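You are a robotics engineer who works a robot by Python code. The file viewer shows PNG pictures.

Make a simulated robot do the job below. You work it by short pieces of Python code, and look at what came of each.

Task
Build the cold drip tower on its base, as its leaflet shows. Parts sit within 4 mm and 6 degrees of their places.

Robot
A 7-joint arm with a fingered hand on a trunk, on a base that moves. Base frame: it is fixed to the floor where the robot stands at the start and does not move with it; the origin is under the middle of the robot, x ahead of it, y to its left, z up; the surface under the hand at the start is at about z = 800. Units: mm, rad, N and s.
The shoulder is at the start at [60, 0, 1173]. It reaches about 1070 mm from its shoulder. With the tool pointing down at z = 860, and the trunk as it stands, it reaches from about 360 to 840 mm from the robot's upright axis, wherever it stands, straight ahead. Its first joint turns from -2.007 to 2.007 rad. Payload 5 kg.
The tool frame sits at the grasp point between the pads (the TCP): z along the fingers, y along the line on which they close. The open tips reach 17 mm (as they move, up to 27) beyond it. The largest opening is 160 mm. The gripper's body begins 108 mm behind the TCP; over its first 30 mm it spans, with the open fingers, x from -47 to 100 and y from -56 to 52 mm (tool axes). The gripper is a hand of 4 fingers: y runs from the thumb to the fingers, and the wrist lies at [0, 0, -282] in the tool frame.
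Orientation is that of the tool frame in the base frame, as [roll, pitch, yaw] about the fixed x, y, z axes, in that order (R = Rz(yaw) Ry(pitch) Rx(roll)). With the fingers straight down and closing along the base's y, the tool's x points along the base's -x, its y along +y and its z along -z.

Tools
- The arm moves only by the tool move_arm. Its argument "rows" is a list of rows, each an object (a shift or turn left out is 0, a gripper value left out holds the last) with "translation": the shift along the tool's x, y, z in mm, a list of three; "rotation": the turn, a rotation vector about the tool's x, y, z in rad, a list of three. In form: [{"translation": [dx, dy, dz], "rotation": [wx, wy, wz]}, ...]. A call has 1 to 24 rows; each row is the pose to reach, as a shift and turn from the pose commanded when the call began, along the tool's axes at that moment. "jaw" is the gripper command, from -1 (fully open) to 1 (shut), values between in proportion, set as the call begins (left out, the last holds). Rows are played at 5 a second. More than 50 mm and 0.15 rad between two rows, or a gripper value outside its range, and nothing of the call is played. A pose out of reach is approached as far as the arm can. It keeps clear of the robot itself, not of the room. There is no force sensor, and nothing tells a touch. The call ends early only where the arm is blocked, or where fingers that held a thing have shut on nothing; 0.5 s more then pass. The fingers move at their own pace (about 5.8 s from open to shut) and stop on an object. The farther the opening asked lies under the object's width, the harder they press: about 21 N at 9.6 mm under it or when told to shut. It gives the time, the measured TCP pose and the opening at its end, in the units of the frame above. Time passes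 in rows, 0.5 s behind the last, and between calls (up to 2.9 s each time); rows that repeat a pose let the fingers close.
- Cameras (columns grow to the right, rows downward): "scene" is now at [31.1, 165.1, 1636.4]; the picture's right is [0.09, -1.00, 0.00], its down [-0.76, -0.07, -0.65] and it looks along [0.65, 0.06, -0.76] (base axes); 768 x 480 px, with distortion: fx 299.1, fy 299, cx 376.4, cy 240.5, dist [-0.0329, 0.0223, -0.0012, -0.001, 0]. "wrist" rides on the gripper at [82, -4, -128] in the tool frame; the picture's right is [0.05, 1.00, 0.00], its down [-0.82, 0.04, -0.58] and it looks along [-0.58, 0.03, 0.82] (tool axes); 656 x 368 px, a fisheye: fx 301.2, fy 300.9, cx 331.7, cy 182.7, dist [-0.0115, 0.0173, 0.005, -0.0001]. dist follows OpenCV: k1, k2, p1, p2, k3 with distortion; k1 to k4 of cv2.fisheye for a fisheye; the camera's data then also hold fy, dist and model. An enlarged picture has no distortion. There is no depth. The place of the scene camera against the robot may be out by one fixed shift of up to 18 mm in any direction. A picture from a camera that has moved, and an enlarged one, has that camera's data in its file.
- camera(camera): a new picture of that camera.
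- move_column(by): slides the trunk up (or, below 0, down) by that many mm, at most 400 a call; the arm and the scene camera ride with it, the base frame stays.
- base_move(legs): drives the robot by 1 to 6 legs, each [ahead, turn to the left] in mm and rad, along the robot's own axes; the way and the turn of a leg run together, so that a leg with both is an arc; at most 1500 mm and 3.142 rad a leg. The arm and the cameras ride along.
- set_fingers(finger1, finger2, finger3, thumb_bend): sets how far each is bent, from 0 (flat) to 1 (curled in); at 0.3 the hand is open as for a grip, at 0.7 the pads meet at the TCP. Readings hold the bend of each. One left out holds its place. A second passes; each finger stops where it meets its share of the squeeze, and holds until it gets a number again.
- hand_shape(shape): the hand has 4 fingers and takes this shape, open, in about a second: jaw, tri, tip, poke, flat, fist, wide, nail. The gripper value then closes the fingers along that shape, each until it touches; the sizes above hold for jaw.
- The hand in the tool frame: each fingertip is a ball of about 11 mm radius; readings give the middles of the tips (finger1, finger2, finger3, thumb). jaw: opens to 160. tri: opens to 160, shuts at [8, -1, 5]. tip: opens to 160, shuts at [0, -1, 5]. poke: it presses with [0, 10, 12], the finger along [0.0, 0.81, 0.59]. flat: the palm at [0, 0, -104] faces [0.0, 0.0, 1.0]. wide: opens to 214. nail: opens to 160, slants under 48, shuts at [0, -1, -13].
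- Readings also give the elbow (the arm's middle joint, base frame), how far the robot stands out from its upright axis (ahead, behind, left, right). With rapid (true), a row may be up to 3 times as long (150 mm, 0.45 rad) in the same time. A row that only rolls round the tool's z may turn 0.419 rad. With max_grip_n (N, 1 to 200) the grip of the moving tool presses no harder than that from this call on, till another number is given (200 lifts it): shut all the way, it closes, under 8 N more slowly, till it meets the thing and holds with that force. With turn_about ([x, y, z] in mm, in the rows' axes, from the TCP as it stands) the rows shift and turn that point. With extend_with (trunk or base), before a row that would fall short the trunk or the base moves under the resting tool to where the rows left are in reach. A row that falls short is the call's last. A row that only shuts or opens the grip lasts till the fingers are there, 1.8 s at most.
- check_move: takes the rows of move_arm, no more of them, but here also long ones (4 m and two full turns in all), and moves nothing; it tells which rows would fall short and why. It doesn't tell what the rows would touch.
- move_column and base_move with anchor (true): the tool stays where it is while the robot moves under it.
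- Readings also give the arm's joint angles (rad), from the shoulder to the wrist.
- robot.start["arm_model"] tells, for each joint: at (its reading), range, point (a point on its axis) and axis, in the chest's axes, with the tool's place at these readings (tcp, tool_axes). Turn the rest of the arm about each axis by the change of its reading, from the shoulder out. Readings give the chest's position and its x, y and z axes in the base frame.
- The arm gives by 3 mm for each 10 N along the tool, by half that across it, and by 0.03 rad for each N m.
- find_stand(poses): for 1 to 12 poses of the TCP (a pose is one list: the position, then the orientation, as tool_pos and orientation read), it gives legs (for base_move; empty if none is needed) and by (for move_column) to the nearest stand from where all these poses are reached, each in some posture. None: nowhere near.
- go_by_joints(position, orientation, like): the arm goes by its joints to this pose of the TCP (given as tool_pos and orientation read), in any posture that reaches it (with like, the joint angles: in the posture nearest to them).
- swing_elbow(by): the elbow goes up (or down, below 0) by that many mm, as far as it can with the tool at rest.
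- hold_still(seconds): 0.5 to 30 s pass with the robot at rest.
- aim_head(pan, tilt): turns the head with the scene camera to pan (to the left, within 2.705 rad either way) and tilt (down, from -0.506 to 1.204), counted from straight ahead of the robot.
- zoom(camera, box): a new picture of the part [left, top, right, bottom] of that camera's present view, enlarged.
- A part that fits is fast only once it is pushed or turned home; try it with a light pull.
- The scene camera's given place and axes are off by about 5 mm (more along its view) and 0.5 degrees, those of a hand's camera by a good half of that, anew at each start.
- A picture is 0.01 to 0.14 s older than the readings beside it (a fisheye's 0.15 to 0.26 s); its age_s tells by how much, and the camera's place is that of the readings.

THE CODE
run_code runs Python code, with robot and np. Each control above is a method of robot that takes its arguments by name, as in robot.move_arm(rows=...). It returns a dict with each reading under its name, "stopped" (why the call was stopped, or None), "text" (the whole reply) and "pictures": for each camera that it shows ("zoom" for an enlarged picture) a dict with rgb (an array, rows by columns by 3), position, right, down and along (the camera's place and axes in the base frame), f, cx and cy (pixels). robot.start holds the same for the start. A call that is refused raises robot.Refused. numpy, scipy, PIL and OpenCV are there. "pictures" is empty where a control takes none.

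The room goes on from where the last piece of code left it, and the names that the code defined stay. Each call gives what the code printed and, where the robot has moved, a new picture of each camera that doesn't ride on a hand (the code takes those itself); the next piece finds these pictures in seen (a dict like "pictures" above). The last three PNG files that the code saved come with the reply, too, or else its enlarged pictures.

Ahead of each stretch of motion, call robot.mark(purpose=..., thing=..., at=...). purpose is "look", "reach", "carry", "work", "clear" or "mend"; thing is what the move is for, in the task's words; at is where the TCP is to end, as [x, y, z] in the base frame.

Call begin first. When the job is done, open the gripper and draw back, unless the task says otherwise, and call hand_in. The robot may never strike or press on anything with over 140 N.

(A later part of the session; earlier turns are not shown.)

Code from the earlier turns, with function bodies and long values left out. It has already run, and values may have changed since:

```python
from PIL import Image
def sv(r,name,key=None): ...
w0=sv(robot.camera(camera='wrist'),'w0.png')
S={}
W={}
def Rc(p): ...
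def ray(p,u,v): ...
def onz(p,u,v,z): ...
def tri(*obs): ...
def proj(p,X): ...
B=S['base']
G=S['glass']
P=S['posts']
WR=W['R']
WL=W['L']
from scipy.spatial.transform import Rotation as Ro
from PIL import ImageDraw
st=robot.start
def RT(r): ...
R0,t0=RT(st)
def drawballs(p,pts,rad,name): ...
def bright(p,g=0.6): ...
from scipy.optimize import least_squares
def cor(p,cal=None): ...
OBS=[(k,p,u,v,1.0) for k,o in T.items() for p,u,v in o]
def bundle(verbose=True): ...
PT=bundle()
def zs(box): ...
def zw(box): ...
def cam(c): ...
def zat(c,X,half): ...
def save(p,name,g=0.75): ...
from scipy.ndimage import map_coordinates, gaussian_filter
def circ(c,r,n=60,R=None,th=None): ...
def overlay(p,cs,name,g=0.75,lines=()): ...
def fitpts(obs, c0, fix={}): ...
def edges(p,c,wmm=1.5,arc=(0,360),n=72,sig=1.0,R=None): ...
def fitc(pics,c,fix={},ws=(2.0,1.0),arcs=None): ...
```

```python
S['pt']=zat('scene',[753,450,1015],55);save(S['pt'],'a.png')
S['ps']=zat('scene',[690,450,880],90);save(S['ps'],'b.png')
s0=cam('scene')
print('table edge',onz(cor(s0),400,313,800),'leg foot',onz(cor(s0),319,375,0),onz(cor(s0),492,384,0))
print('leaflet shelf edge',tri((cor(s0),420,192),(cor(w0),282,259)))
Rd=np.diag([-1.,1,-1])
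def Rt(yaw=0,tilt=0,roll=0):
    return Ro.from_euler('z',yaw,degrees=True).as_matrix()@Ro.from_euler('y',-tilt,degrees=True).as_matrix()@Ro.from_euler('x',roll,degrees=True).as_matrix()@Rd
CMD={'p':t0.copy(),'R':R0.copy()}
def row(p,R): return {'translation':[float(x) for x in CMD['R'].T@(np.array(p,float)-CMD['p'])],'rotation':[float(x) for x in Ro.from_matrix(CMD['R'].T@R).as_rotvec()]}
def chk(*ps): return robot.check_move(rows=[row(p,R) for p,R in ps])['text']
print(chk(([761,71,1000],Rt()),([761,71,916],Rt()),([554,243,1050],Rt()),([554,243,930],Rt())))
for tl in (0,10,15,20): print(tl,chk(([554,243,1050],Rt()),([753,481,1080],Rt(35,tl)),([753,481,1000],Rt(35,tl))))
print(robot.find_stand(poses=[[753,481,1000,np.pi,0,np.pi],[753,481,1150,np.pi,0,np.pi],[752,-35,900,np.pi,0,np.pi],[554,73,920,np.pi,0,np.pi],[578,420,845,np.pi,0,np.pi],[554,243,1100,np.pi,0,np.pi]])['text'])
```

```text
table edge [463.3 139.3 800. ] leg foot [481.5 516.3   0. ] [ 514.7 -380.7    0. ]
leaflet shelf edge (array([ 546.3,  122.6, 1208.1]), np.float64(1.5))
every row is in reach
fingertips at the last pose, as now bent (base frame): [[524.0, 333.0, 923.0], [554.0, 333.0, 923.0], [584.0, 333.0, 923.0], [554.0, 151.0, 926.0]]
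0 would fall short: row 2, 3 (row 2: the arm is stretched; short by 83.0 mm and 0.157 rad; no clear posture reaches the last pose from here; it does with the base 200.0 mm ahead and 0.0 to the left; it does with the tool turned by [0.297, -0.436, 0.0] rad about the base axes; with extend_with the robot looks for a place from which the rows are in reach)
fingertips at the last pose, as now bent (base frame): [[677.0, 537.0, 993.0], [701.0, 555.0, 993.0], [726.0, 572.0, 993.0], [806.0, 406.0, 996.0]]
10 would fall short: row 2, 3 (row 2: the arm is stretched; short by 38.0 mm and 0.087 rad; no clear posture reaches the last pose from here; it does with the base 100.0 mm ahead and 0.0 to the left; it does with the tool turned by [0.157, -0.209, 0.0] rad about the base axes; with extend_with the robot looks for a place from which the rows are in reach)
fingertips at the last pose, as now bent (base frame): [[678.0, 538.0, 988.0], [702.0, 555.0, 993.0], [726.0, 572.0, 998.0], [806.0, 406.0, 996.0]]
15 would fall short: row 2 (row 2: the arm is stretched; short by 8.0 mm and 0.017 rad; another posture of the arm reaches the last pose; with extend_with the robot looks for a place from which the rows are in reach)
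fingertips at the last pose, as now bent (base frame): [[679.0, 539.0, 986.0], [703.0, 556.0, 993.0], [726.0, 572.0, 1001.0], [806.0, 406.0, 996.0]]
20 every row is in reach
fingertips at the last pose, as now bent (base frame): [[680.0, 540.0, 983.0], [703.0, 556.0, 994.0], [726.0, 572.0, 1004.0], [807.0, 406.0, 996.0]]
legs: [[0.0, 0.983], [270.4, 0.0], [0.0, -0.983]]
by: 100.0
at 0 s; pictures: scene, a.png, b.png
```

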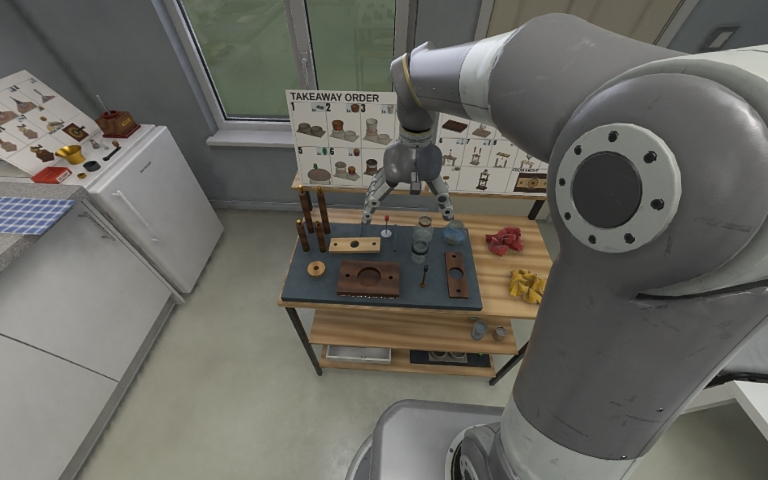

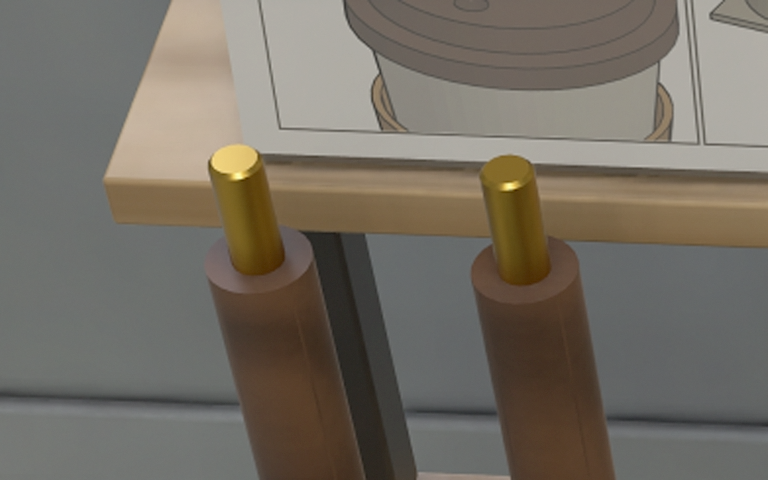

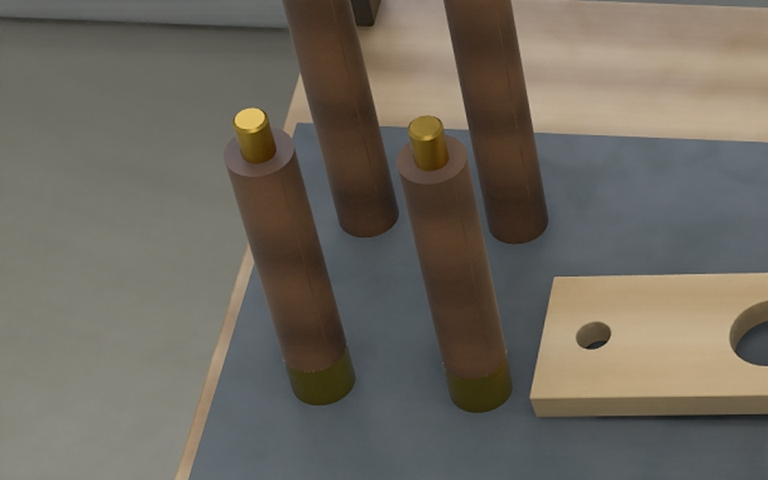

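```python
from scipy.spatial.transform import Slerp
LAST={'r':st}
def plan(wps,v=45,blend=40,w=0.13,acc=18,vend=None):
    P_=[CMD['p']]+[np.array(a[0],float) for a in wps];Rs=[CMD['R']]
    for a in wps: Rs.append(a[1] if len(a)>1 and a[1] is not None else Rs[-1])
    n=len(P_)-1;L=[max(np.linalg.norm(P_[i+1]-P_[i]),1e-6) for i in range(n)]
    sl=Slerp(np.arange(n+1),Ro.from_matrix(Rs))
    Q=[np.r_[P_[i],i] for i in range(n+1)];pts=[Q[0]]
    def lin(a,b): return [a+(b-a)*t for t in np.linspace(0,1,30)[1:]]
    for i in range(1,n):
        bl=blend[i-1] if hasattr(blend,'__len__') else blend
        a=Q[i]+(Q[i-1]-Q[i])*min(bl/L[i-1],.5);b=Q[i]+(Q[i+1]-Q[i])*min(bl/L[i],.5)
        pts+=lin(pts[-1],a)+[(1-t)**2*a+2*t*(1-t)*Q[i]+t*t*b for t in np.linspace(0,1,20)[1:]]
    pts=np.array(pts+lin(pts[-1],Q[-1]));rr=sl(np.clip(pts[:,3],0,n))
    ds=np.maximum(np.linalg.norm(np.diff(pts[:,:3],axis=0),axis=1),(rr[:-1].inv()*rr[1:]).magnitude()*v/w)+1e-9
    s=np.r_[0,np.cumsum(ds)];N=1
    while True:
        k=np.arange(N);vv=np.minimum(v,np.minimum(acc*(k+.7),(vend or acc)*(N-k-.3)))
        if vv.sum()>=s[-1]: break
        N+=1
    ss=np.cumsum(vv)/vv.sum()*s[-1]
    q=np.c_[[np.interp(ss,s,pts[:,j]) for j in range(4)]].T
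    return [(x[:3],sl(np.clip(x[3],0,n)).as_matrix()) for x in q]
def rep(r):
    LAST['r']=r;R,t=RT(r)
    print('t',r['clock'],'stop',r['stopped'],'pos',t,'err',t-CMD['p'],'rot(mrad)',Ro.from_matrix(R@CMD['R'].T).as_rotvec()*1000,'grip',r['grip_width'],'elbow',r['elbow'],'chest',r['chest position'][2])
    print('  tips',r['fingertips'],r['bend'])
    extra=[l for l in r['text'].split('\n') if l.split(':')[0] not in r]
    if extra: print('  ',extra)
def play(poses,open_=None,**kw):
    if open_ is not None: kw['jaw']=float(1-open_/80)
    for i in range(0,len(poses),24):
        ch=poses[i:i+24]
        r=robot.move_arm(rows=[row(p,R) for p,R in ch],**kw);kw.pop('jaw',None)
        CMD['p'],CMD['R']=np.array(ch[-1][0],float),ch[-1][1]
        if r['stopped']: break
    rep(r)
    if r['stopped']: CMD['R'],CMD['p']=RT(r)
    return r
def go(*wps,open_=None,hold=0,grip=None,**kw):
    ps=plan(wps,**kw);ps+=[ps[-1]]*hold
    return play(ps,open_,**({'max_grip_n':grip} if grip else {}))
def jaw(open_,n=1,grip=None): return play([(CMD['p'],CMD['R'])]*n,open_,**({'max_grip_n':grip} if grip else {}))
def mark(pu,th,at): robot.mark(purpose=pu,thing=th,at=[float(a) for a in at])
def tipsW(r=None):
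    r=r or LAST['r'];R,t=RT(r);return np.array(r['fingertips'])@R.T+t
def onaxis(p,u,v,xy):
    o,d=ray(cor(p),u,v);t=((np.array(xy)-o[:2])@d[:2])/(d[:2]@d[:2]);return o+t*d
for nm,xy,pp,a,b in [('L1',(753,481.2),S['pt'],(235,159),(260,258)),('L2',(754,420.6),S['pt'],(508,169),(525,269)),('S1',(668.3,478.1),S['ps'],(251,119),(260,151)),('S2',(669.7,418.2),S['ps'],(426,127),(432,158))]:
    print(nm,onaxis(pp,*a,xy),onaxis(pp,*b,xy))
print('shelf leg',onz(cor(P),343,140,800))
mark('reach','carafe',[761,71,916])
r=go(([745,76,1060],Rt()),([761,71,985],Rt()),open_=76,blend=60)
w1=cam('wrist');save(w1,'a.png')
W['c1']=zat('wrist',[761,71,880],65);overlay(W['c1'],[[760.3,71.2,918.2,24.2],[760.6,71.3,908.8,21.7],[761.9,70.6,826.5,36.5]],'b.png')
```

```text
L1 [ 753.5  480.  1035.3] [ 753.5  479.9 1007.3]
L2 [ 754.4  419.4 1036.1] [ 754.3  419.8 1007.9]
S1 [668.6 477.4 962.7] [668.6 477.4 947. ]
S2 [670.1 417.2 962.8] [670.  417.4 947.6]
shelf leg [884.6 516.2 800. ]
t 2.5 stop None pos [761.9  68.  982.3] err [ 0.9 -3.  -2.7] rot(mrad) [-0.6  2.  -0.6] grip 74.7 elbow [385.8, 30.5, 1384.3] chest 1173.5
  tips [[30.2, 47.5, 6.4], [0.6, 48.1, 6.1], [-29.6, 48.0, 6.3], [0.0, -50.1, 4.1]] [0.51, 0.51, 0.51, 0.51]
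at 2 s; pictures: scene, a.png, b.png
```

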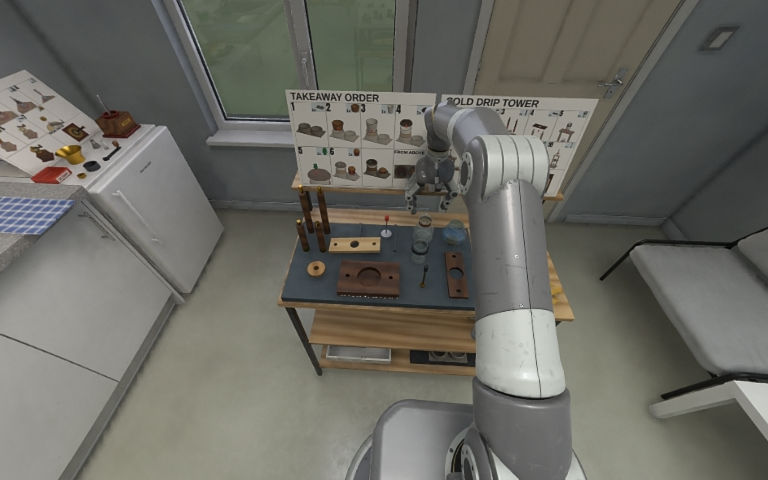

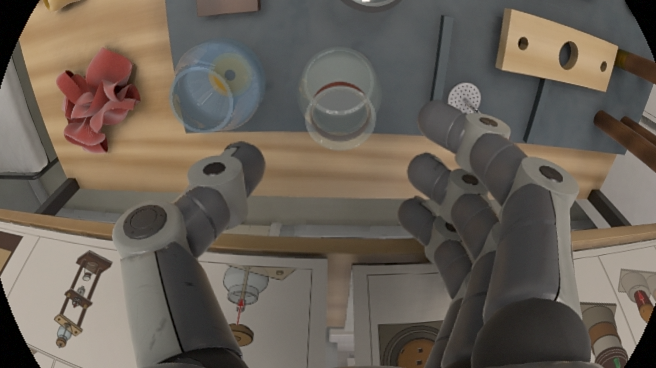

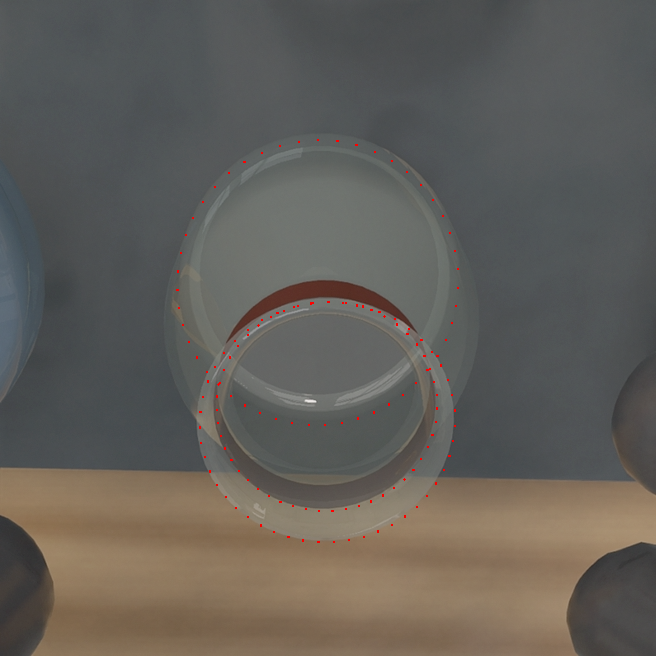

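```python
# tool pose from the wrist picture's nominal camera pose
Rcw=R0.T@Rc(w0).T; tcw=R0.T@(w0['position']-t0)
def toolof(p):
    U,_,Vt=np.linalg.svd(Rc(p).T@Rcw.T);R=U@Vt;return R,p['position']-R@tcw
print(toolof(w1)[1],tcw, robot.camera(camera='wrist')['text'])
save(zs([495,100,600,160]),'a.png',0.9)
W['l1']=zat('wrist',[689,300,845],130);overlay(W['l1'],[[689.1,308.7,844,15.7],[686.4,376.1,837.7,6.5],[690.5,240.6,850.6,6.6],[761.8,202.7,827,19]],'b.png')
W['b1']=zat('wrist',[735,-35,860],75);overlay(W['b1'],[[753.4,-35.9,903.2,27.5],[750.2,-34.5,830.5,6]],'c.png')
```

```text
[760.8  68.9 984.1] [  83.1   -4.1 -127.9] taken
at 2 s; pictures: a.png, b.png, c.png
```

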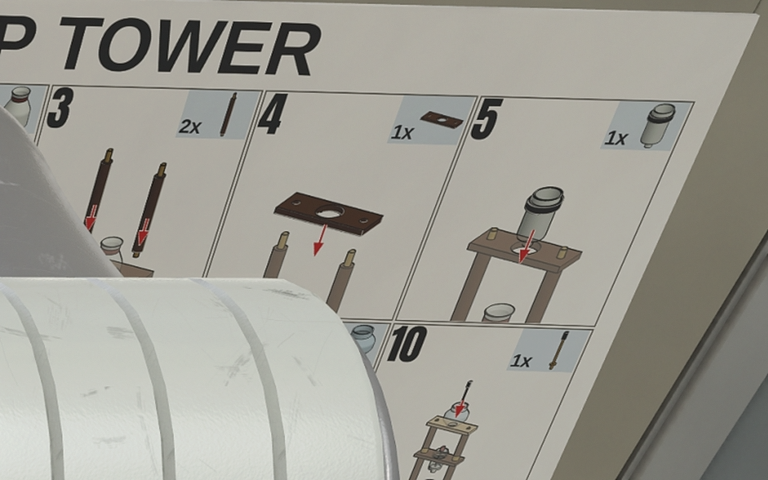

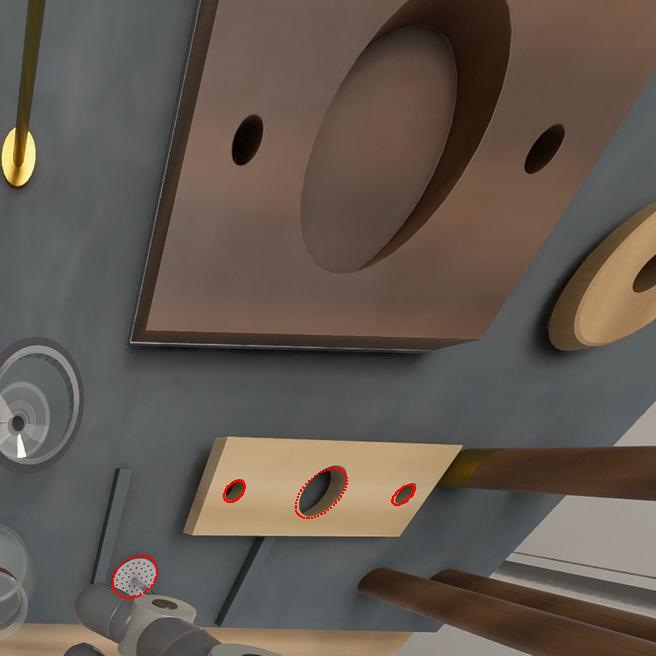

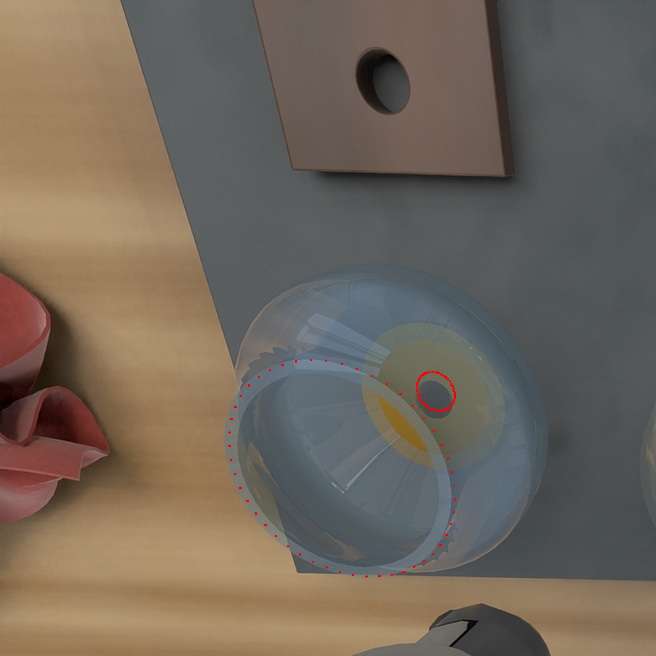

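```python
w1b=cam('wrist')
for p in (w1,W['c1'],W['l1'],W['b1'],w1b): print(p['position'],np.round(p['along']*1000,1),np.round(p['right']*1000,1))
print(seen['scene']['position'],seen['scene']['along']*1000,s0['along']*1000)
def cpx(p,c,R=None,ws=(2,1),arc=(0,360)):
    cc,e=fitc([p],c,fix={2:c[2]},ws=ws,arcs=[arc]);return tuple(proj(cor(p),cc[:3])[0]),cc,e
CI={'base holeL':[551.7,311.2,851.9,6.4],'base holeR':[556,175.2,851.7,6.4],'dark hF':[670.3,-33.3,836.2,6.6],'dark hN':[534.7,-37,836,6.7],'dark hC':[602.5,-35.1,836.2,23.8],
    'light hL':[686.4,376.1,837.7,6.5],'light hR':[690.5,240.6,850.6,6.6],'lid':[578.3,419.5,842,8.4]}
def setobs(k,p,uv,s=1.0):
    OBS[:]=[o for o in OBS if not(o[0]==k and o[1] is p)];OBS.append((k,p,uv[0],uv[1],s))
for k,p,u,v,s in list(OBS):
    if k in CI: setobs(k,p,cpx(p,CI[k])[0],0.5)
OBS[:]=[o for o in OBS if o[0] not in('cup top','carafe top','bulb top','light hC')]
for k in ('base holeL','base holeR','light hL','light hR'):
    uv,cc,e=cpx(W['l1'],CI[k],ws=(3,1.5));print(k,cc,e);setobs(k,W['l1'],uv,0.7)
uv,cc,e=cpx(W['b1'],CI['dark hF']);print(cc,e);setobs('dark hF',W['b1'],uv,1.0)
setobs('dark c2',W['b1'],(293,169),1.5);setobs('dark c1',W['b1'],(504,176),1.5)
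setobs('valve base',W['l1'],(18.5,156),1.0)
for k,uv in {'light NR':(228,437),'light NL':(463,445),'light FL':(401,536),'light FR':(193,535),'base FR':(148,331),'base FL':(481,339)}.items(): setobs(k,W['l1'],uv,1.0)
PT=bundle()
```

```text
[ 677.6   64.8 1112. ] [ 577.7   29.9 -815.7] [-52.3 998.7  -0.4]
[ 677.6   64.8 1112. ] [ 577.7   29.9 -815.7] [-52.3 998.7  -0.4]
[ 677.6   64.8 1112. ] [ 577.7   29.9 -815.7] [-52.3 998.7  -0.4]
[ 677.6   64.8 1112. ] [ 577.7   29.9 -815.7] [-52.3 998.7  -0.4]
[ 677.6   64.8 1112. ] [ 577.7   29.9 -815.7] [-52.3 998.7  -0.4]
[  31.1  165.  1636.4] [ 645.8   59.2 -761.2] [ 645.8   59.2 -761.2]
base holeL [550.9 310.  851.9   6.4] 0.05
base holeR [555.6 173.9 851.7   6.4] 0.02
light hL [685.2 376.3 837.7   6.2] 0.25
light hR [689.4 240.4 850.6   6.4] 0.19
[671.3 -34.3 836.2   6.9] 0.05
scene [-1.8  8.7  1.2  6.5  3.1  1.6] [1.5 1.5 1.4 2.1 1.7 2.2]
wrist [-2.9 -1.1  2.2  2.6 -6.4 -6.3] [0.5 0.5 0.8 1.3 0.9 2.2]
cost 27.42941721437739
barR near [683.6 166.2 830.1] [2.6 0.7 3.7] [0.4, 0.4]
base FL [610.3 339.  851.9] [0.8 0.8 0.7] [1.5, 1.0, 0.5]
base FR [616.7 149.8 851.9] [0.7 0.7 0.7] [1.6, 0.2, 1.8]
base NL [491.  334.8 851.9] [0.9 0.8 0.7] [1.2, 1.2]
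base NR [497.2 145.6 851.9] [0.8 0.8 0.7] [1.4, 1.0]
base holeL [551.7 310.3 851.9] [0.7 0.7 0.7] [0.6, 0.1, 1.2]
base holeR [556.  174.4 851.9] [0.6 0.6 0.7] [0.5, 0.0, 1.0]
dark c1 [690.2  -5.2 835.3] [0.6 0.7 1. ] [1.4, 0.5, 0.4]
dark c2 [691.8 -63.7 835.3] [0.6 0.7 1. ] [0.9, 0.3, 1.0]
dark c3 [513.6  -8.8 835.3] [0.7 0.8 1. ] [0.6, 0.5]
dark c4 [516.2 -67.8 835.3] [0.7 0.9 1. ] [0.6, 0.5]
dark hC [603.  -36.5 835.3] [0.7 0.7 1. ] [0.4, 0.3]
dark hF [671.2 -34.8 835.3] [0.6 0.6 1. ] [0.3, 0.3, 0.2]
dark hN [534.9 -38.2 835.3] [0.6 0.8 1. ] [0.4, 0.3]
filterbase [759.8 201.3 831.6] [4.  0.8 5. ] [0.1, 0.1]
filtertop [761.5 201.5 915.2] [4.9 0.9 5.3] [0.2, 0.2]
lid [578.4 418.4 842. ] [0.9 0.9 1.3] [0.1, 0.1]
light FL [713.7 395.3 838.8] [0.9 0.9 1.1] [0.7, 0.8, 0.3]
light FR [718.9 219.6 855.6] [1.  0.8 1.4] [0.8, 1.3, 1.6]
light NL [655.6 393.1 836.3] [0.9 0.8 1. ] [0.5, 0.7, 0.2]
light NR [660.6 216.8 853.9] [0.8 0.7 1.2] [1.1, 1.4, 2.3]
light hL [685.7 374.5 838.8] [0.8 0.7 1. ] [0.1, 0.1, 0.3]
light hR [689.7 239.5 851.8] [0.7 0.6 0.9] [0.2, 0.1, 0.3]
valve base [554.1  72.1 826.7] [0.7 0.7 0.9] [0.4, 0.6, 0.3]
valve top [554.5  72.6 926.6] [1.1 0.7 2.1] [0.1, 0.1]
at 2 s; pictures: none, as the robot has not moved
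```

```python
print(fitc([W['c1']],[760.3,71.2,918.2,24.2],fix={2:918.2}))
r=go(([760.5,73.3,909.5],None),open_=60,v=30,acc=12)
r=jaw(35)
w2=cam('wrist');save(w2,'a.png');print(toolof(w2)[1])
save(zat('scene',[761,71,890],80),'b.png')
```

```text
(array([759.8,  70.7, 918.2,  24.3]), 0.04)
t 3.9 stop None pos [761.2  74.  908.5] err [ 0.7  0.7 -1. ] rot(mrad) [-0.6  2.  -0.6] grip 59.8 elbow [403.8, 31.9, 1353.7] chest 1173.5
  tips [[30.2, 42.1, 6.0], [0.0, 41.0, 6.0], [-29.9, 40.7, 6.5], [0.5, -43.3, 4.4]] [0.55, 0.55, 0.55, 0.55]
t 5.2 stop None pos [762.   73.5 909.9] err [1.5 0.2 0.4] rot(mrad) [ 1.6 -0.  -0.6] grip 35.7 elbow [402.8, 32.9, 1350.2] chest 1173.5
  tips [[29.8, 23.3, 5.0], [0.1, 34.0, 6.1], [-29.7, 21.9, 3.9], [-0.3, -28.0, 2.8]] [0.64, 0.58, 0.65, 0.61]
[761.6  74.5 911. ]
at 5 s; pictures: scene, a.png, b.png
```

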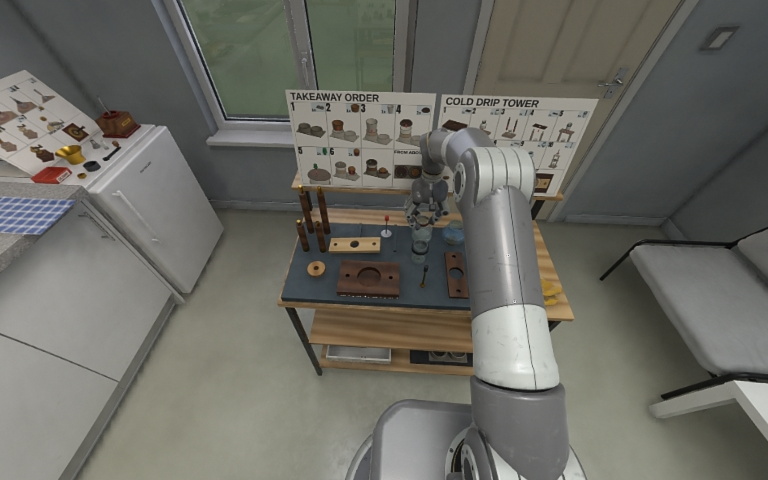

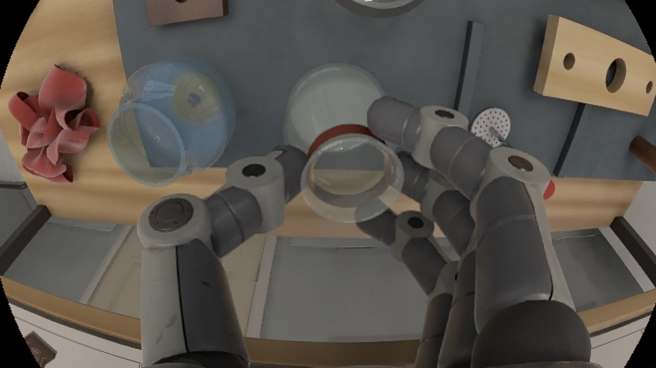

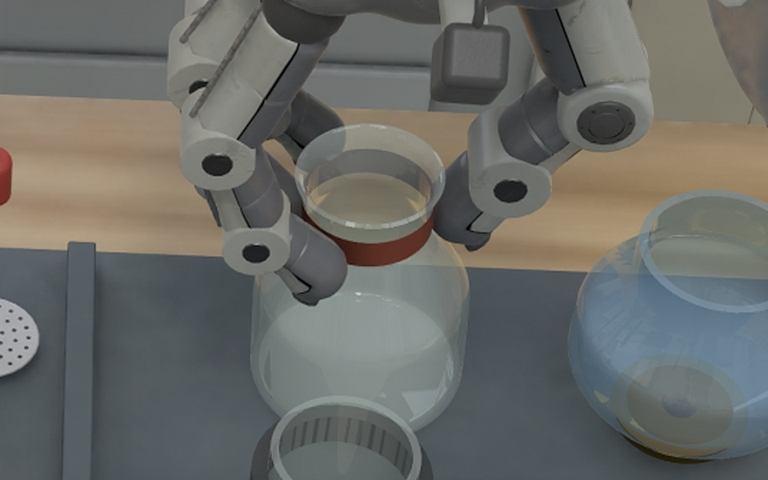

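```python
pz=zat('wrist',[761,74,880],55)
print(fitc([pz],[761,76,918.2,24.2],fix={2:918.2},ws=(3,1.5,0.8)))
mark('carry','carafe',[554,240,922])
r=go(([760.5,73.3,1010],None),([600,205,1010],None),([554,239.5,975],None),([554,239.5,950],None),blend=[35,40,15],v=42,acc=14,vend=10)
w3=cam('wrist');save(w3,'a.png');print(toolof(w3)[1])
pw=zat('wrist',[554,243,880],65);ps=zat('scene',[554,243,895],65)
cs=[[553.9,242.4,851.9,37.5]]
overlay(pw,cs,'b.png');overlay(ps,cs,'c.png')
```

```text
(array([761.8,  77.1, 918.2,  25.7]), 0.24)
t 8.3 stop None pos [554.  240.5 948.8] err [ 0.   1.  -1.2] rot(mrad) [-0.6  0.  -0.6] grip 36.8 elbow [277.3, 98.3, 1477.5] chest 1174.0
  tips [[29.8, 26.5, 5.9], [-0.2, 31.1, 6.4], [-30.6, 26.9, 5.9], [0.1, -29.9, 4.2]] [0.63, 0.59, 0.62, 0.61]
[555.1 240.5 949.7]
at 8 s; pictures: scene, a.png, b.png, c.png
```

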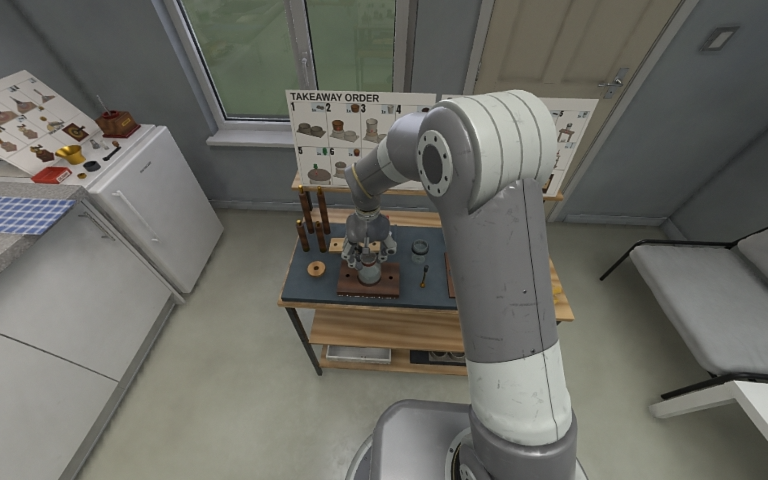

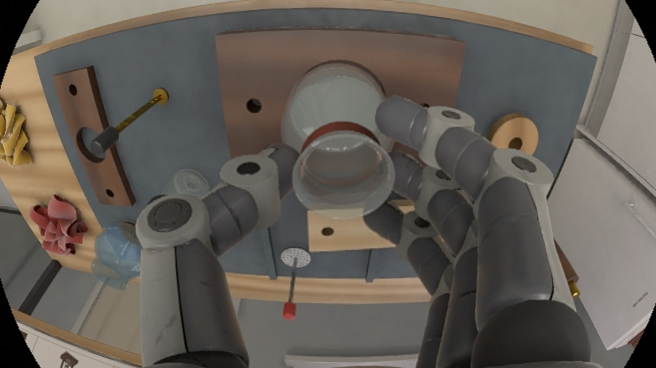

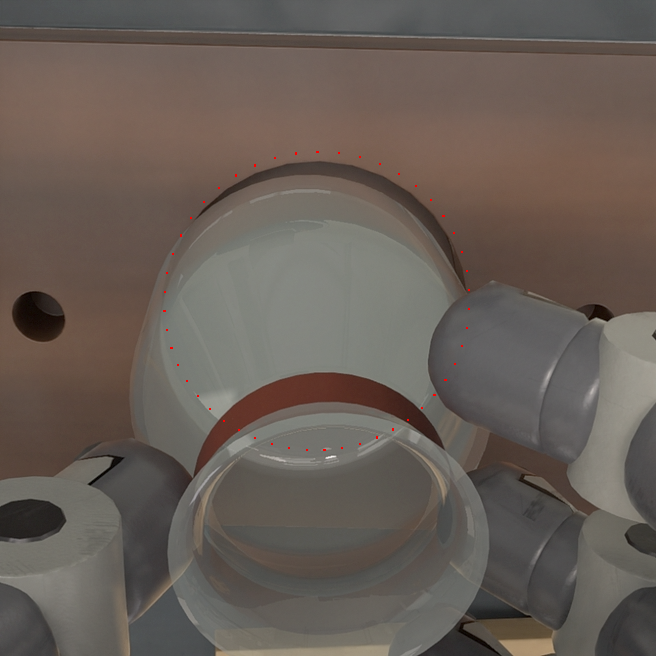

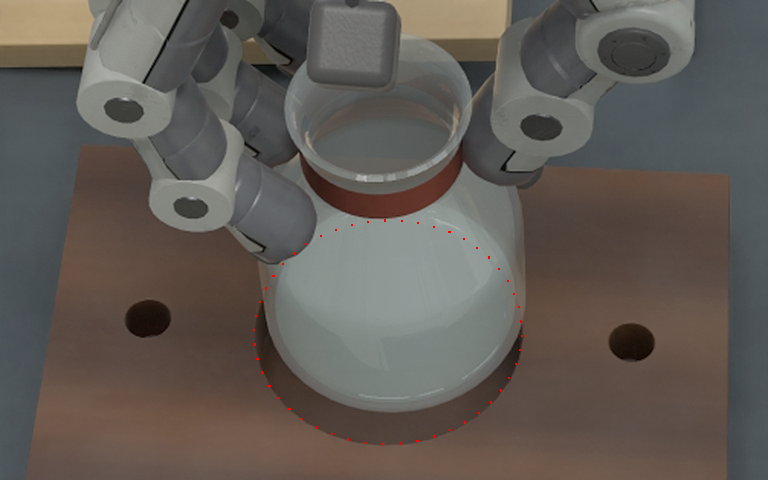

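```python
rc=[553.9,242.4,851.9,37.5]
a=fitpts([(pw,[(312,162),(250,176),(375,173),(420,200),(455,250),(215,200)])],rc,{2:851.9,3:37.5});print('recess w',a)
a2=fitc([pw],a[0],fix={2:851.9,3:37.5},ws=(1,),arcs=[(120,230)]);print(a2)
print('holeR w',fitc([pw],[558,174.4,851.9,6.4],fix={2:851.9},ws=(3,1)))
print('recess s',fitc([ps],rc,fix={2:851.9,3:37.5},ws=(1,),arcs=[(90,270)]))
print('holes s',fitc([ps],[556,174.4,851.9,6.4],fix={2:851.9}),fitc([ps],[551.7,310.3,851.9,6.4],fix={2:851.9}))
for z in (864,866,868):
    print(z,fitpts([(ps,[(266,325),(300,378),(395,411),(490,378),(522,325)])],[554,243,z,36.5],{2:z}),fitpts([(pw,[(312,175),(200,218),(430,228),(160,305)])],[554,243,z,36.5],{2:z}))
print('rim',fitpts([(ps,[(285,104),(375,182),(471,108),(420,42)]),(pw,[(167,555),(325,403),(490,555),(220,648),(430,648)])],[554,243,958,24]))
print('rim w',fitc([pw],[554,241,958,24.2],fix={3:24.3},ws=(2,1)))
overlay(pw,[a2[0],[556,242,866,36.5]],'b.png')
```

```text
recess w (array([555.9, 242.2, 851.9,  37.5]), 0.06)
(array([555.8, 241.9, 851.9,  37.5]), 0.05)
holeR w (array([558.2, 173.7, 851.9,   6.5]), 0.04)
recess s (array([553.7, 242.2, 851.9,  37.5]), 0.05)
holes s (array([555.8, 174.2, 851.9,   6.4]), 0.04) (array([551.6, 310.2, 851.9,   6.4]), 0.05)
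864 (array([555.9, 240.5, 864. ,  36.4]), 0.08) (array([554.5, 240.9, 864. ,  35.9]), 0.04)
866 (array([554.5, 240.4, 866. ,  36.3]), 0.08) (array([553.8, 240.9, 866. ,  35.6]), 0.04)
868 (array([553.1, 240.2, 868. ,  36.2]), 0.08) (array([553. , 240.8, 868. ,  35.2]), 0.04)
rim (array([548.5, 242.4, 964.2,  23.7]), 0.09)
rim w (array([552.8, 242.5, 959.1,  24.3]), 0.13)
at 8 s; pictures: b.png
```

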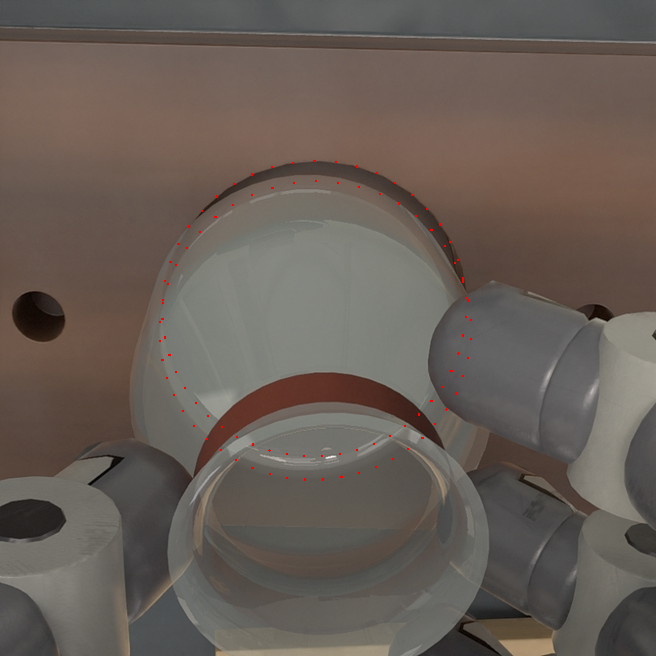

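```python
print('floor',fitpts([(B,[(397,269),(350,281),(445,285)])],[553.9,242.4,834,37.5],{0:553.8,1:242.3,3:37.5}))
print('floor',fitpts([(W['l1'],[(425,24),(457,65),(440,165),(400,235)])],[553.9,242.4,834,37.5],{0:553.8,1:242.3,3:37.5}))
print('mat',onaxis(W['b1'],514,177,PT['dark c1'][:2]),onaxis(W['l1'],131,346,PT['base FR'][:2]))
r=go(([556.2,240.7,943],None),([556.2,240.7,923],None),v=8,acc=6,blend=3)
pw=zat('wrist',[554,243,880],65);ps=zat('scene',[554,243,885],65)
overlay(pw,[],'b.png');overlay(ps,[rc],'c.png')
```

```text
floor (array([553.8, 242.3, 834.4,  37.5]), 0.03)
floor (array([553.8, 242.3, 834. ,  37.5]), 0.01)
mat [690.9  -5.1 824.3] [618.2 150.9 827.7]
t 9.7 stop None pos [557.3 241.2 922. ] err [ 1.1  0.5 -1. ] rot(mrad) [-0.6  0.  -0.6] grip 37.6 elbow [297.1, 102.8, 1463.5] chest 1174.0
  tips [[30.0, 26.8, 5.8], [-0.2, 31.1, 6.4], [-30.6, 26.9, 5.9], [0.7, -31.0, 3.9]] [0.62, 0.59, 0.62, 0.61]
at 10 s; pictures: scene, b.png, c.png
```

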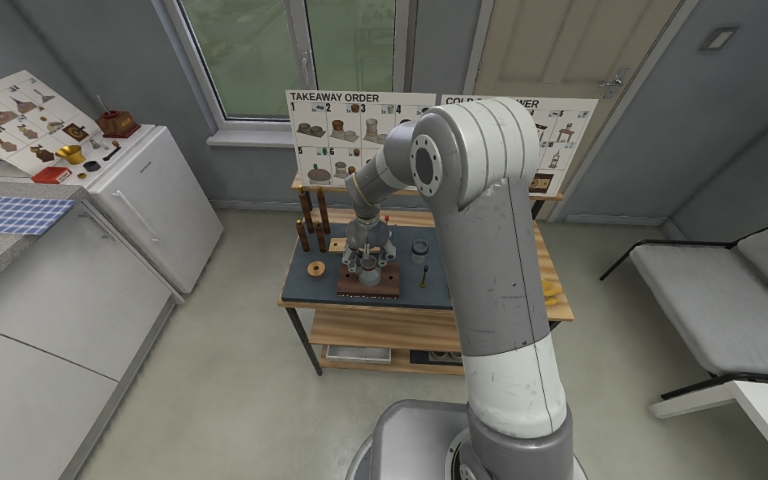

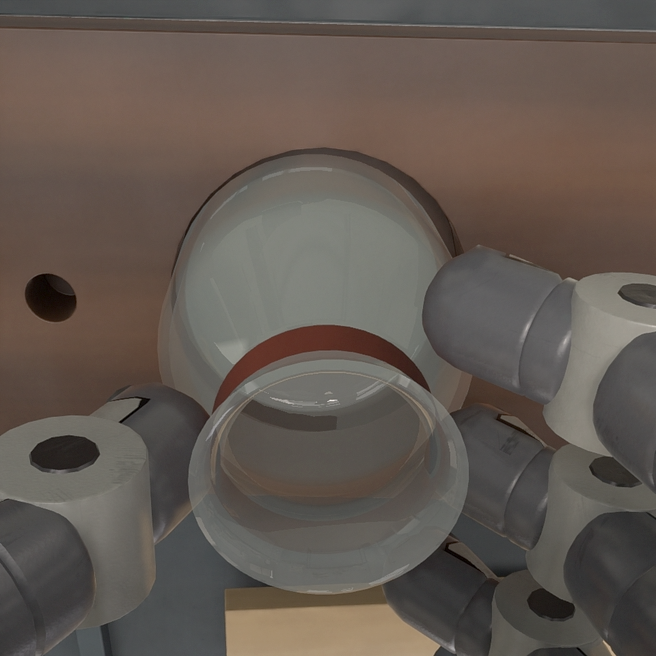

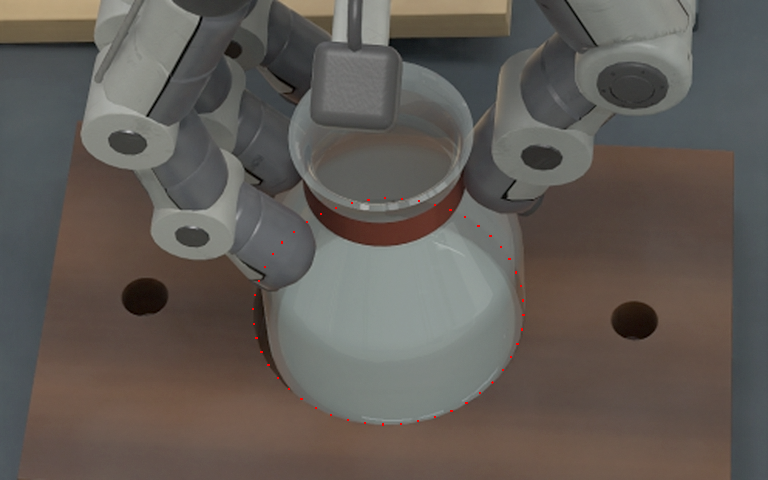

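```python
r=go(([556.2,241,919.3],None),v=8,acc=6)
mark('clear','carafe',[556,241,990])
r=robot.hand_shape(shape='tip');rep(r)
RP=Rt(55,25)
def tcp_for(c,R,off=(0,-1,5)): return np.array(c,float)-R@np.array(off,float)
g=tcp_for([753.3,479.3,992],RP)
mark('reach','long post',g)
r=go(([556,241,1030],Rt()),([690,400,1095],RP),(g+[0,0,68],RP),open_=52,blend=[50,40])
w4=cam('wrist');save(w4,'a.png');print(toolof(w4)[1])
pw=zat('wrist',[753,470,1010],50)
overlay(pw,[[753.3,479.3,1007.5,12],[753.3,479.3,1036,5],[754.3,419,1007.5,12],[754.3,419,1036,5]],'b.png')
ps=zat('scene',[554,243,885],65);overlay(ps,[[553.8,242.3,928.5,24.2]],'c.png')
```

```text
t 10.2 stop None pos [557.1 241.2 919.5] err [0.9 0.2 0.2] rot(mrad) [-0.6  0.  -0.6] grip 37.6 elbow [297.9, 103.4, 1463.3] chest 1174.2
  tips [[30.0, 26.8, 5.8], [0.0, 30.5, 7.0], [-30.6, 26.9, 5.9], [0.7, -31.0, 3.9]] [0.62, 0.59, 0.62, 0.61]
t 11.1 stop None pos [558.  241.3 918.2] err [ 1.8  0.3 -1.1] rot(mrad) [-0.6  0.  -0.6] grip 159.6 elbow [297.3, 105.5, 1461.5] chest 1174.1
  tips [[30.0, 114.7, -7.9], [-0.7, 89.0, 7.2], [-30.5, 116.6, -8.1], [-0.3, -87.7, 6.0]] [0.1, 0.31, 0.09, 0.31]
t 15.0 stop None pos [ 753.5  478.8 1063.1] err [ 2.2  0.7 -1.4] rot(mrad) [ 2.5 -1.1  0.9] grip 51.9 elbow [366.0, 150.9, 1358.9] chest 1172.5
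  tips [[30.1, 123.0, -13.3], [-0.7, 35.9, 5.7], [-30.3, 124.8, -13.6], [-1.2, -37.9, 3.4]] [0.02, 0.57, 0.02, 0.57]
[ 751.4  481.2 1063.8]
at 15 s; pictures: scene, a.png, b.png, c.png
```

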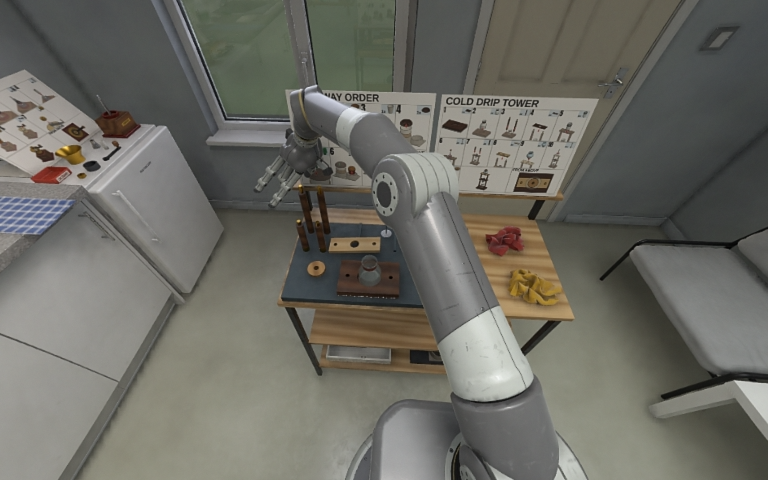

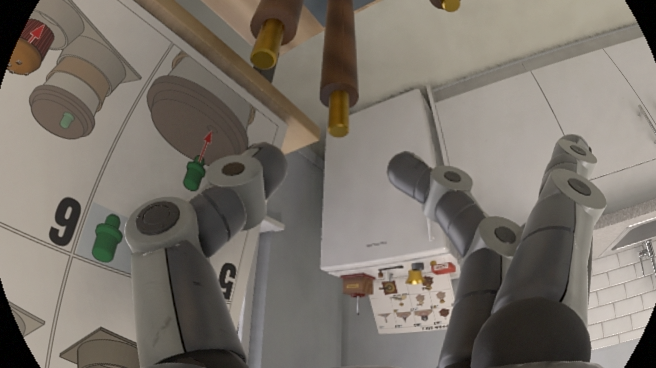

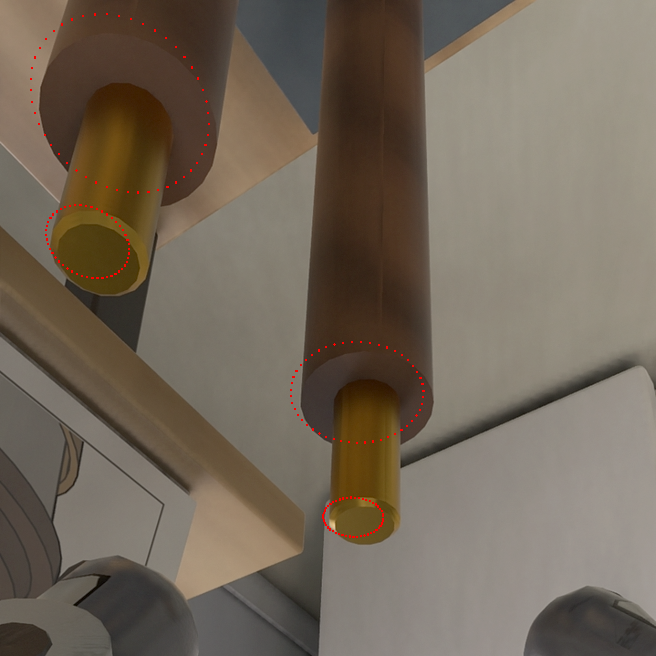

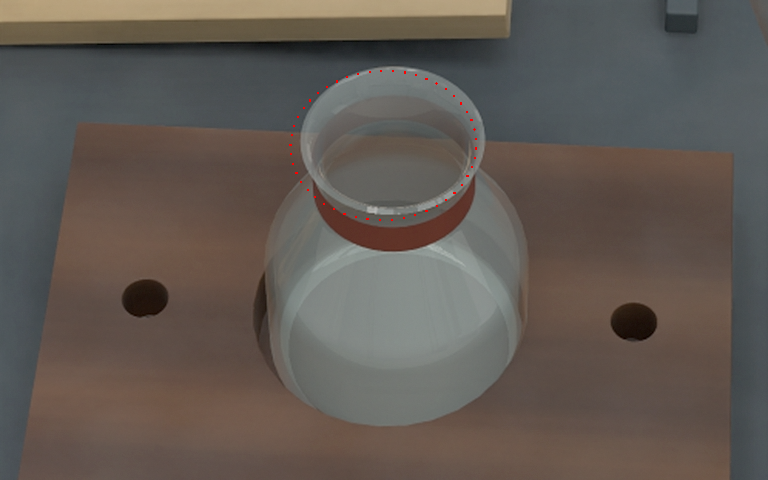

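```python
print('carafe rim',fitc([ps],[555,240,928.5,24.2],fix={2:928.5}))
save(zs([432,92,602,200]),'a.png',0.9)
save(zs([495,135,590,175]),'b.png',0.9)
o1=[(pw,[(302,402),(368,351),(434,402),(320,432),(412,433),(322,366),(414,366)]),(S['pt'],[(206,268),(255,293),(313,255),(300,281),(222,287)])]
o2=[(pw,[(39,104),(120,33),(218,140),(180,52),(190,198),(55,160),(60,52)]),(S['pt'],[(471,275),(522,304),(579,266),(565,291),(487,296)])]
print(fitpts(o1,[753,479,1007,12]),fitpts(o2,[754,419,1007,12]))
print(fitpts(o1[:1],[753,479,1007,12],{2:1008}),fitpts(o2[:1],[754,419,1007,12],{2:1008}))
print(tri((cor(pw),366,522),(cor(S['pt']),235,159)),tri((cor(pw),99,256),(cor(S['pt']),508,169)))
print(fitpts([(pw,[(52,245),(98,209),(152,260),(108,295)])],[754,419,1035,6],{2:1035}))
```

```text
carafe rim (array([555.7, 240.2, 928.5,  24.1]), 0.05)
(array([ 753. ,  479. , 1007.5,   11.9]), 0.57) (array([ 754. ,  418.8, 1008.3,   12. ]), 0.67)
(array([ 752.3,  481.3, 1008. ,   11.6]), 0.12) (array([ 754.8,  421.4, 1008. ,   12.3]), 0.08)
(array([ 749.8,  477.9, 1038.7]), np.float64(0.5)) (array([ 752.8,  419. , 1037.9]), np.float64(1.0))
(array([ 754.5,  421.5, 1035. ,    6.1]), 0.02)
at 15 s; pictures: a.png, b.png
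```

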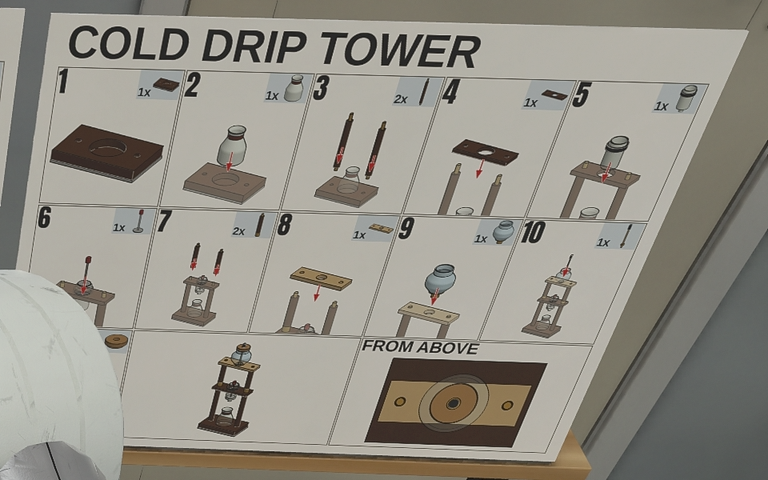

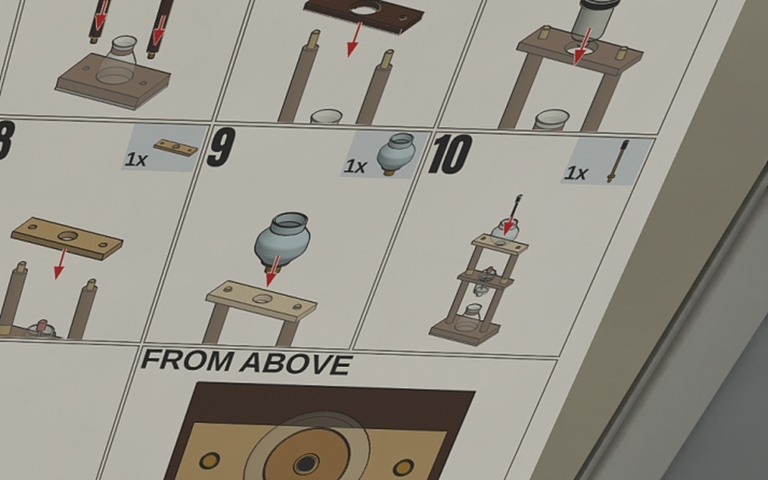

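```python
g=g+[-1.0,-0.8,0.5]
r=go((g,None),open_=40,v=26,acc=10)
def toT(X,p):
    R,t=toolof(p);return (np.array(X)-t)@R
def tipov(p,name,extra=[],lines=()):
    R,t=toolof(p) if p['cam']=='w' else RT(LAST['r'])
    q=cor(p);q['rgb']=np.array(overlay(p,extra,None,lines=lines));drawballs(q,np.array(LAST['r']['fingertips'])@R.T+t,11,name)
pw=zat('wrist',[753,479,1000],45);tipov(pw,'a.png',[[753,479,1008,12]]);print(toolof(pw)[1])
ps=zat('scene',[753,470,1000],60);tipov(ps,'b.png',[[753,479,1008,12]])
```

```text
t 16.5 stop None pos [750.9 476.6 997.4] err [ 0.6 -0.7  0.4] rot(mrad) [2.7 1.  0.8] grip 39.4 elbow [375.3, 147.9, 1344.8] chest 1172.5
  tips [[30.5, 122.2, -12.7], [-0.6, 29.6, 5.9], [-30.5, 125.0, -15.0], [0.0, -33.0, 4.6]] [0.03, 0.6, 0.01, 0.6]
[749.3 478.8 998.5]
at 16 s; pictures: scene, a.png, b.png
```

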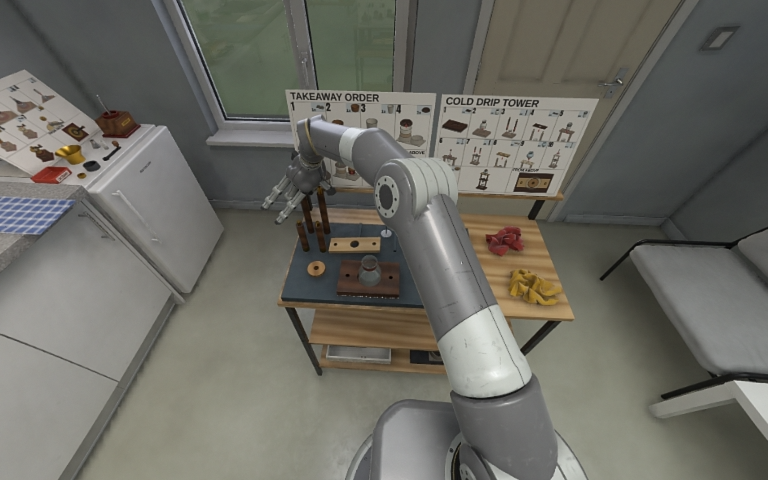

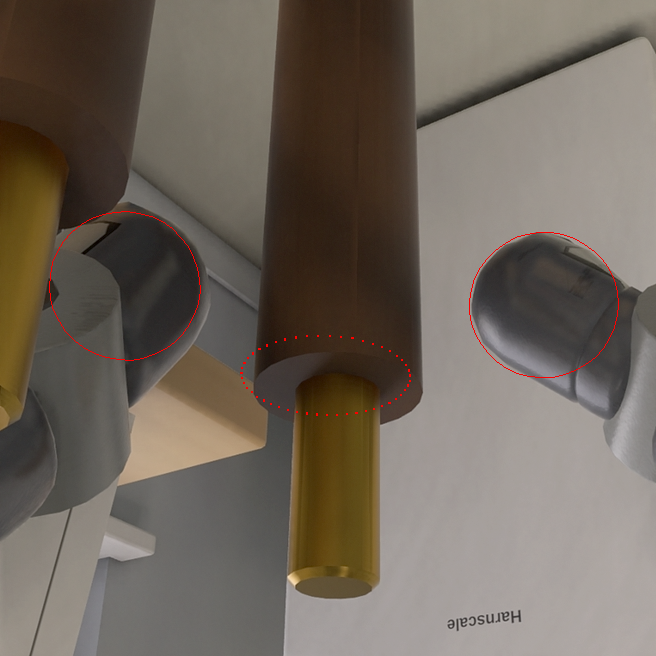

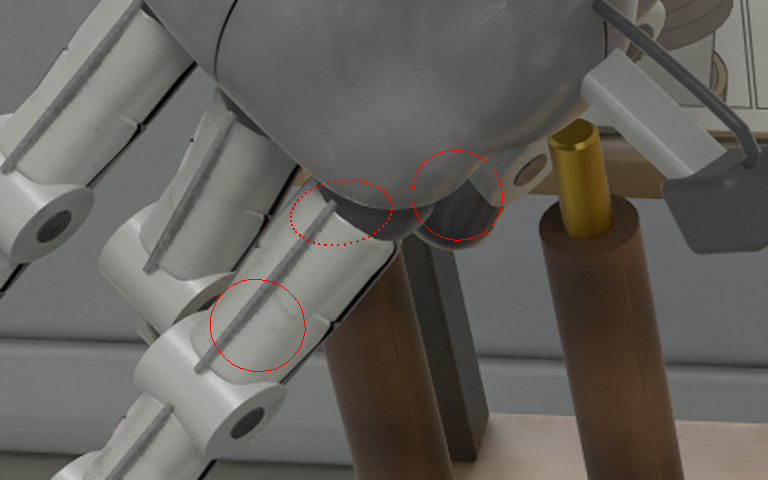

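```python
r=jaw(12)
pw=zat('wrist',[753,479,1000],45);tipov(pw,'a.png',[[753,479,1008,12]]);print(toolof(pw)[1])
GP=g.copy()
RQ=Rt(35,20)
mark('carry','long post',[556,174,1025])
r=go((g+[0,0,45],None),v=14,acc=6,vend=12)
w5=cam('wrist');save(w5,'b.png')
ps=zat('scene',[740,460,880],90);save(ps,'c.png')
```

```text
t 17.8 stop None pos [750.9 477.  996.9] err [ 0.6 -0.3 -0.1] rot(mrad) [2.7 1.  0.8] grip 21.4 elbow [375.3, 147.9, 1344.8] chest 1172.5
  tips [[30.0, 108.8, -2.5], [0.2, 19.2, 5.1], [-29.6, 108.5, -2.1], [0.1, -22.5, 3.4]] [0.15, 0.66, 0.15, 0.65]
[749.4 479.2 998. ]
t 19.3 stop None pos [ 748.8  477.2 1041.3] err [-1.5 -0.1 -0.7] rot(mrad) [0.6 1.4 2.3] grip 21.1 elbow [368.7, 143.2, 1360.7] chest 1172.5
  tips [[30.3, 95.4, 3.7], [0.2, 19.2, 5.1], [-30.3, 98.6, 3.7], [0.2, -20.9, 2.2]] [0.27, 0.66, 0.23, 0.65]
at 19 s; pictures: scene, a.png, b.png, c.png
```

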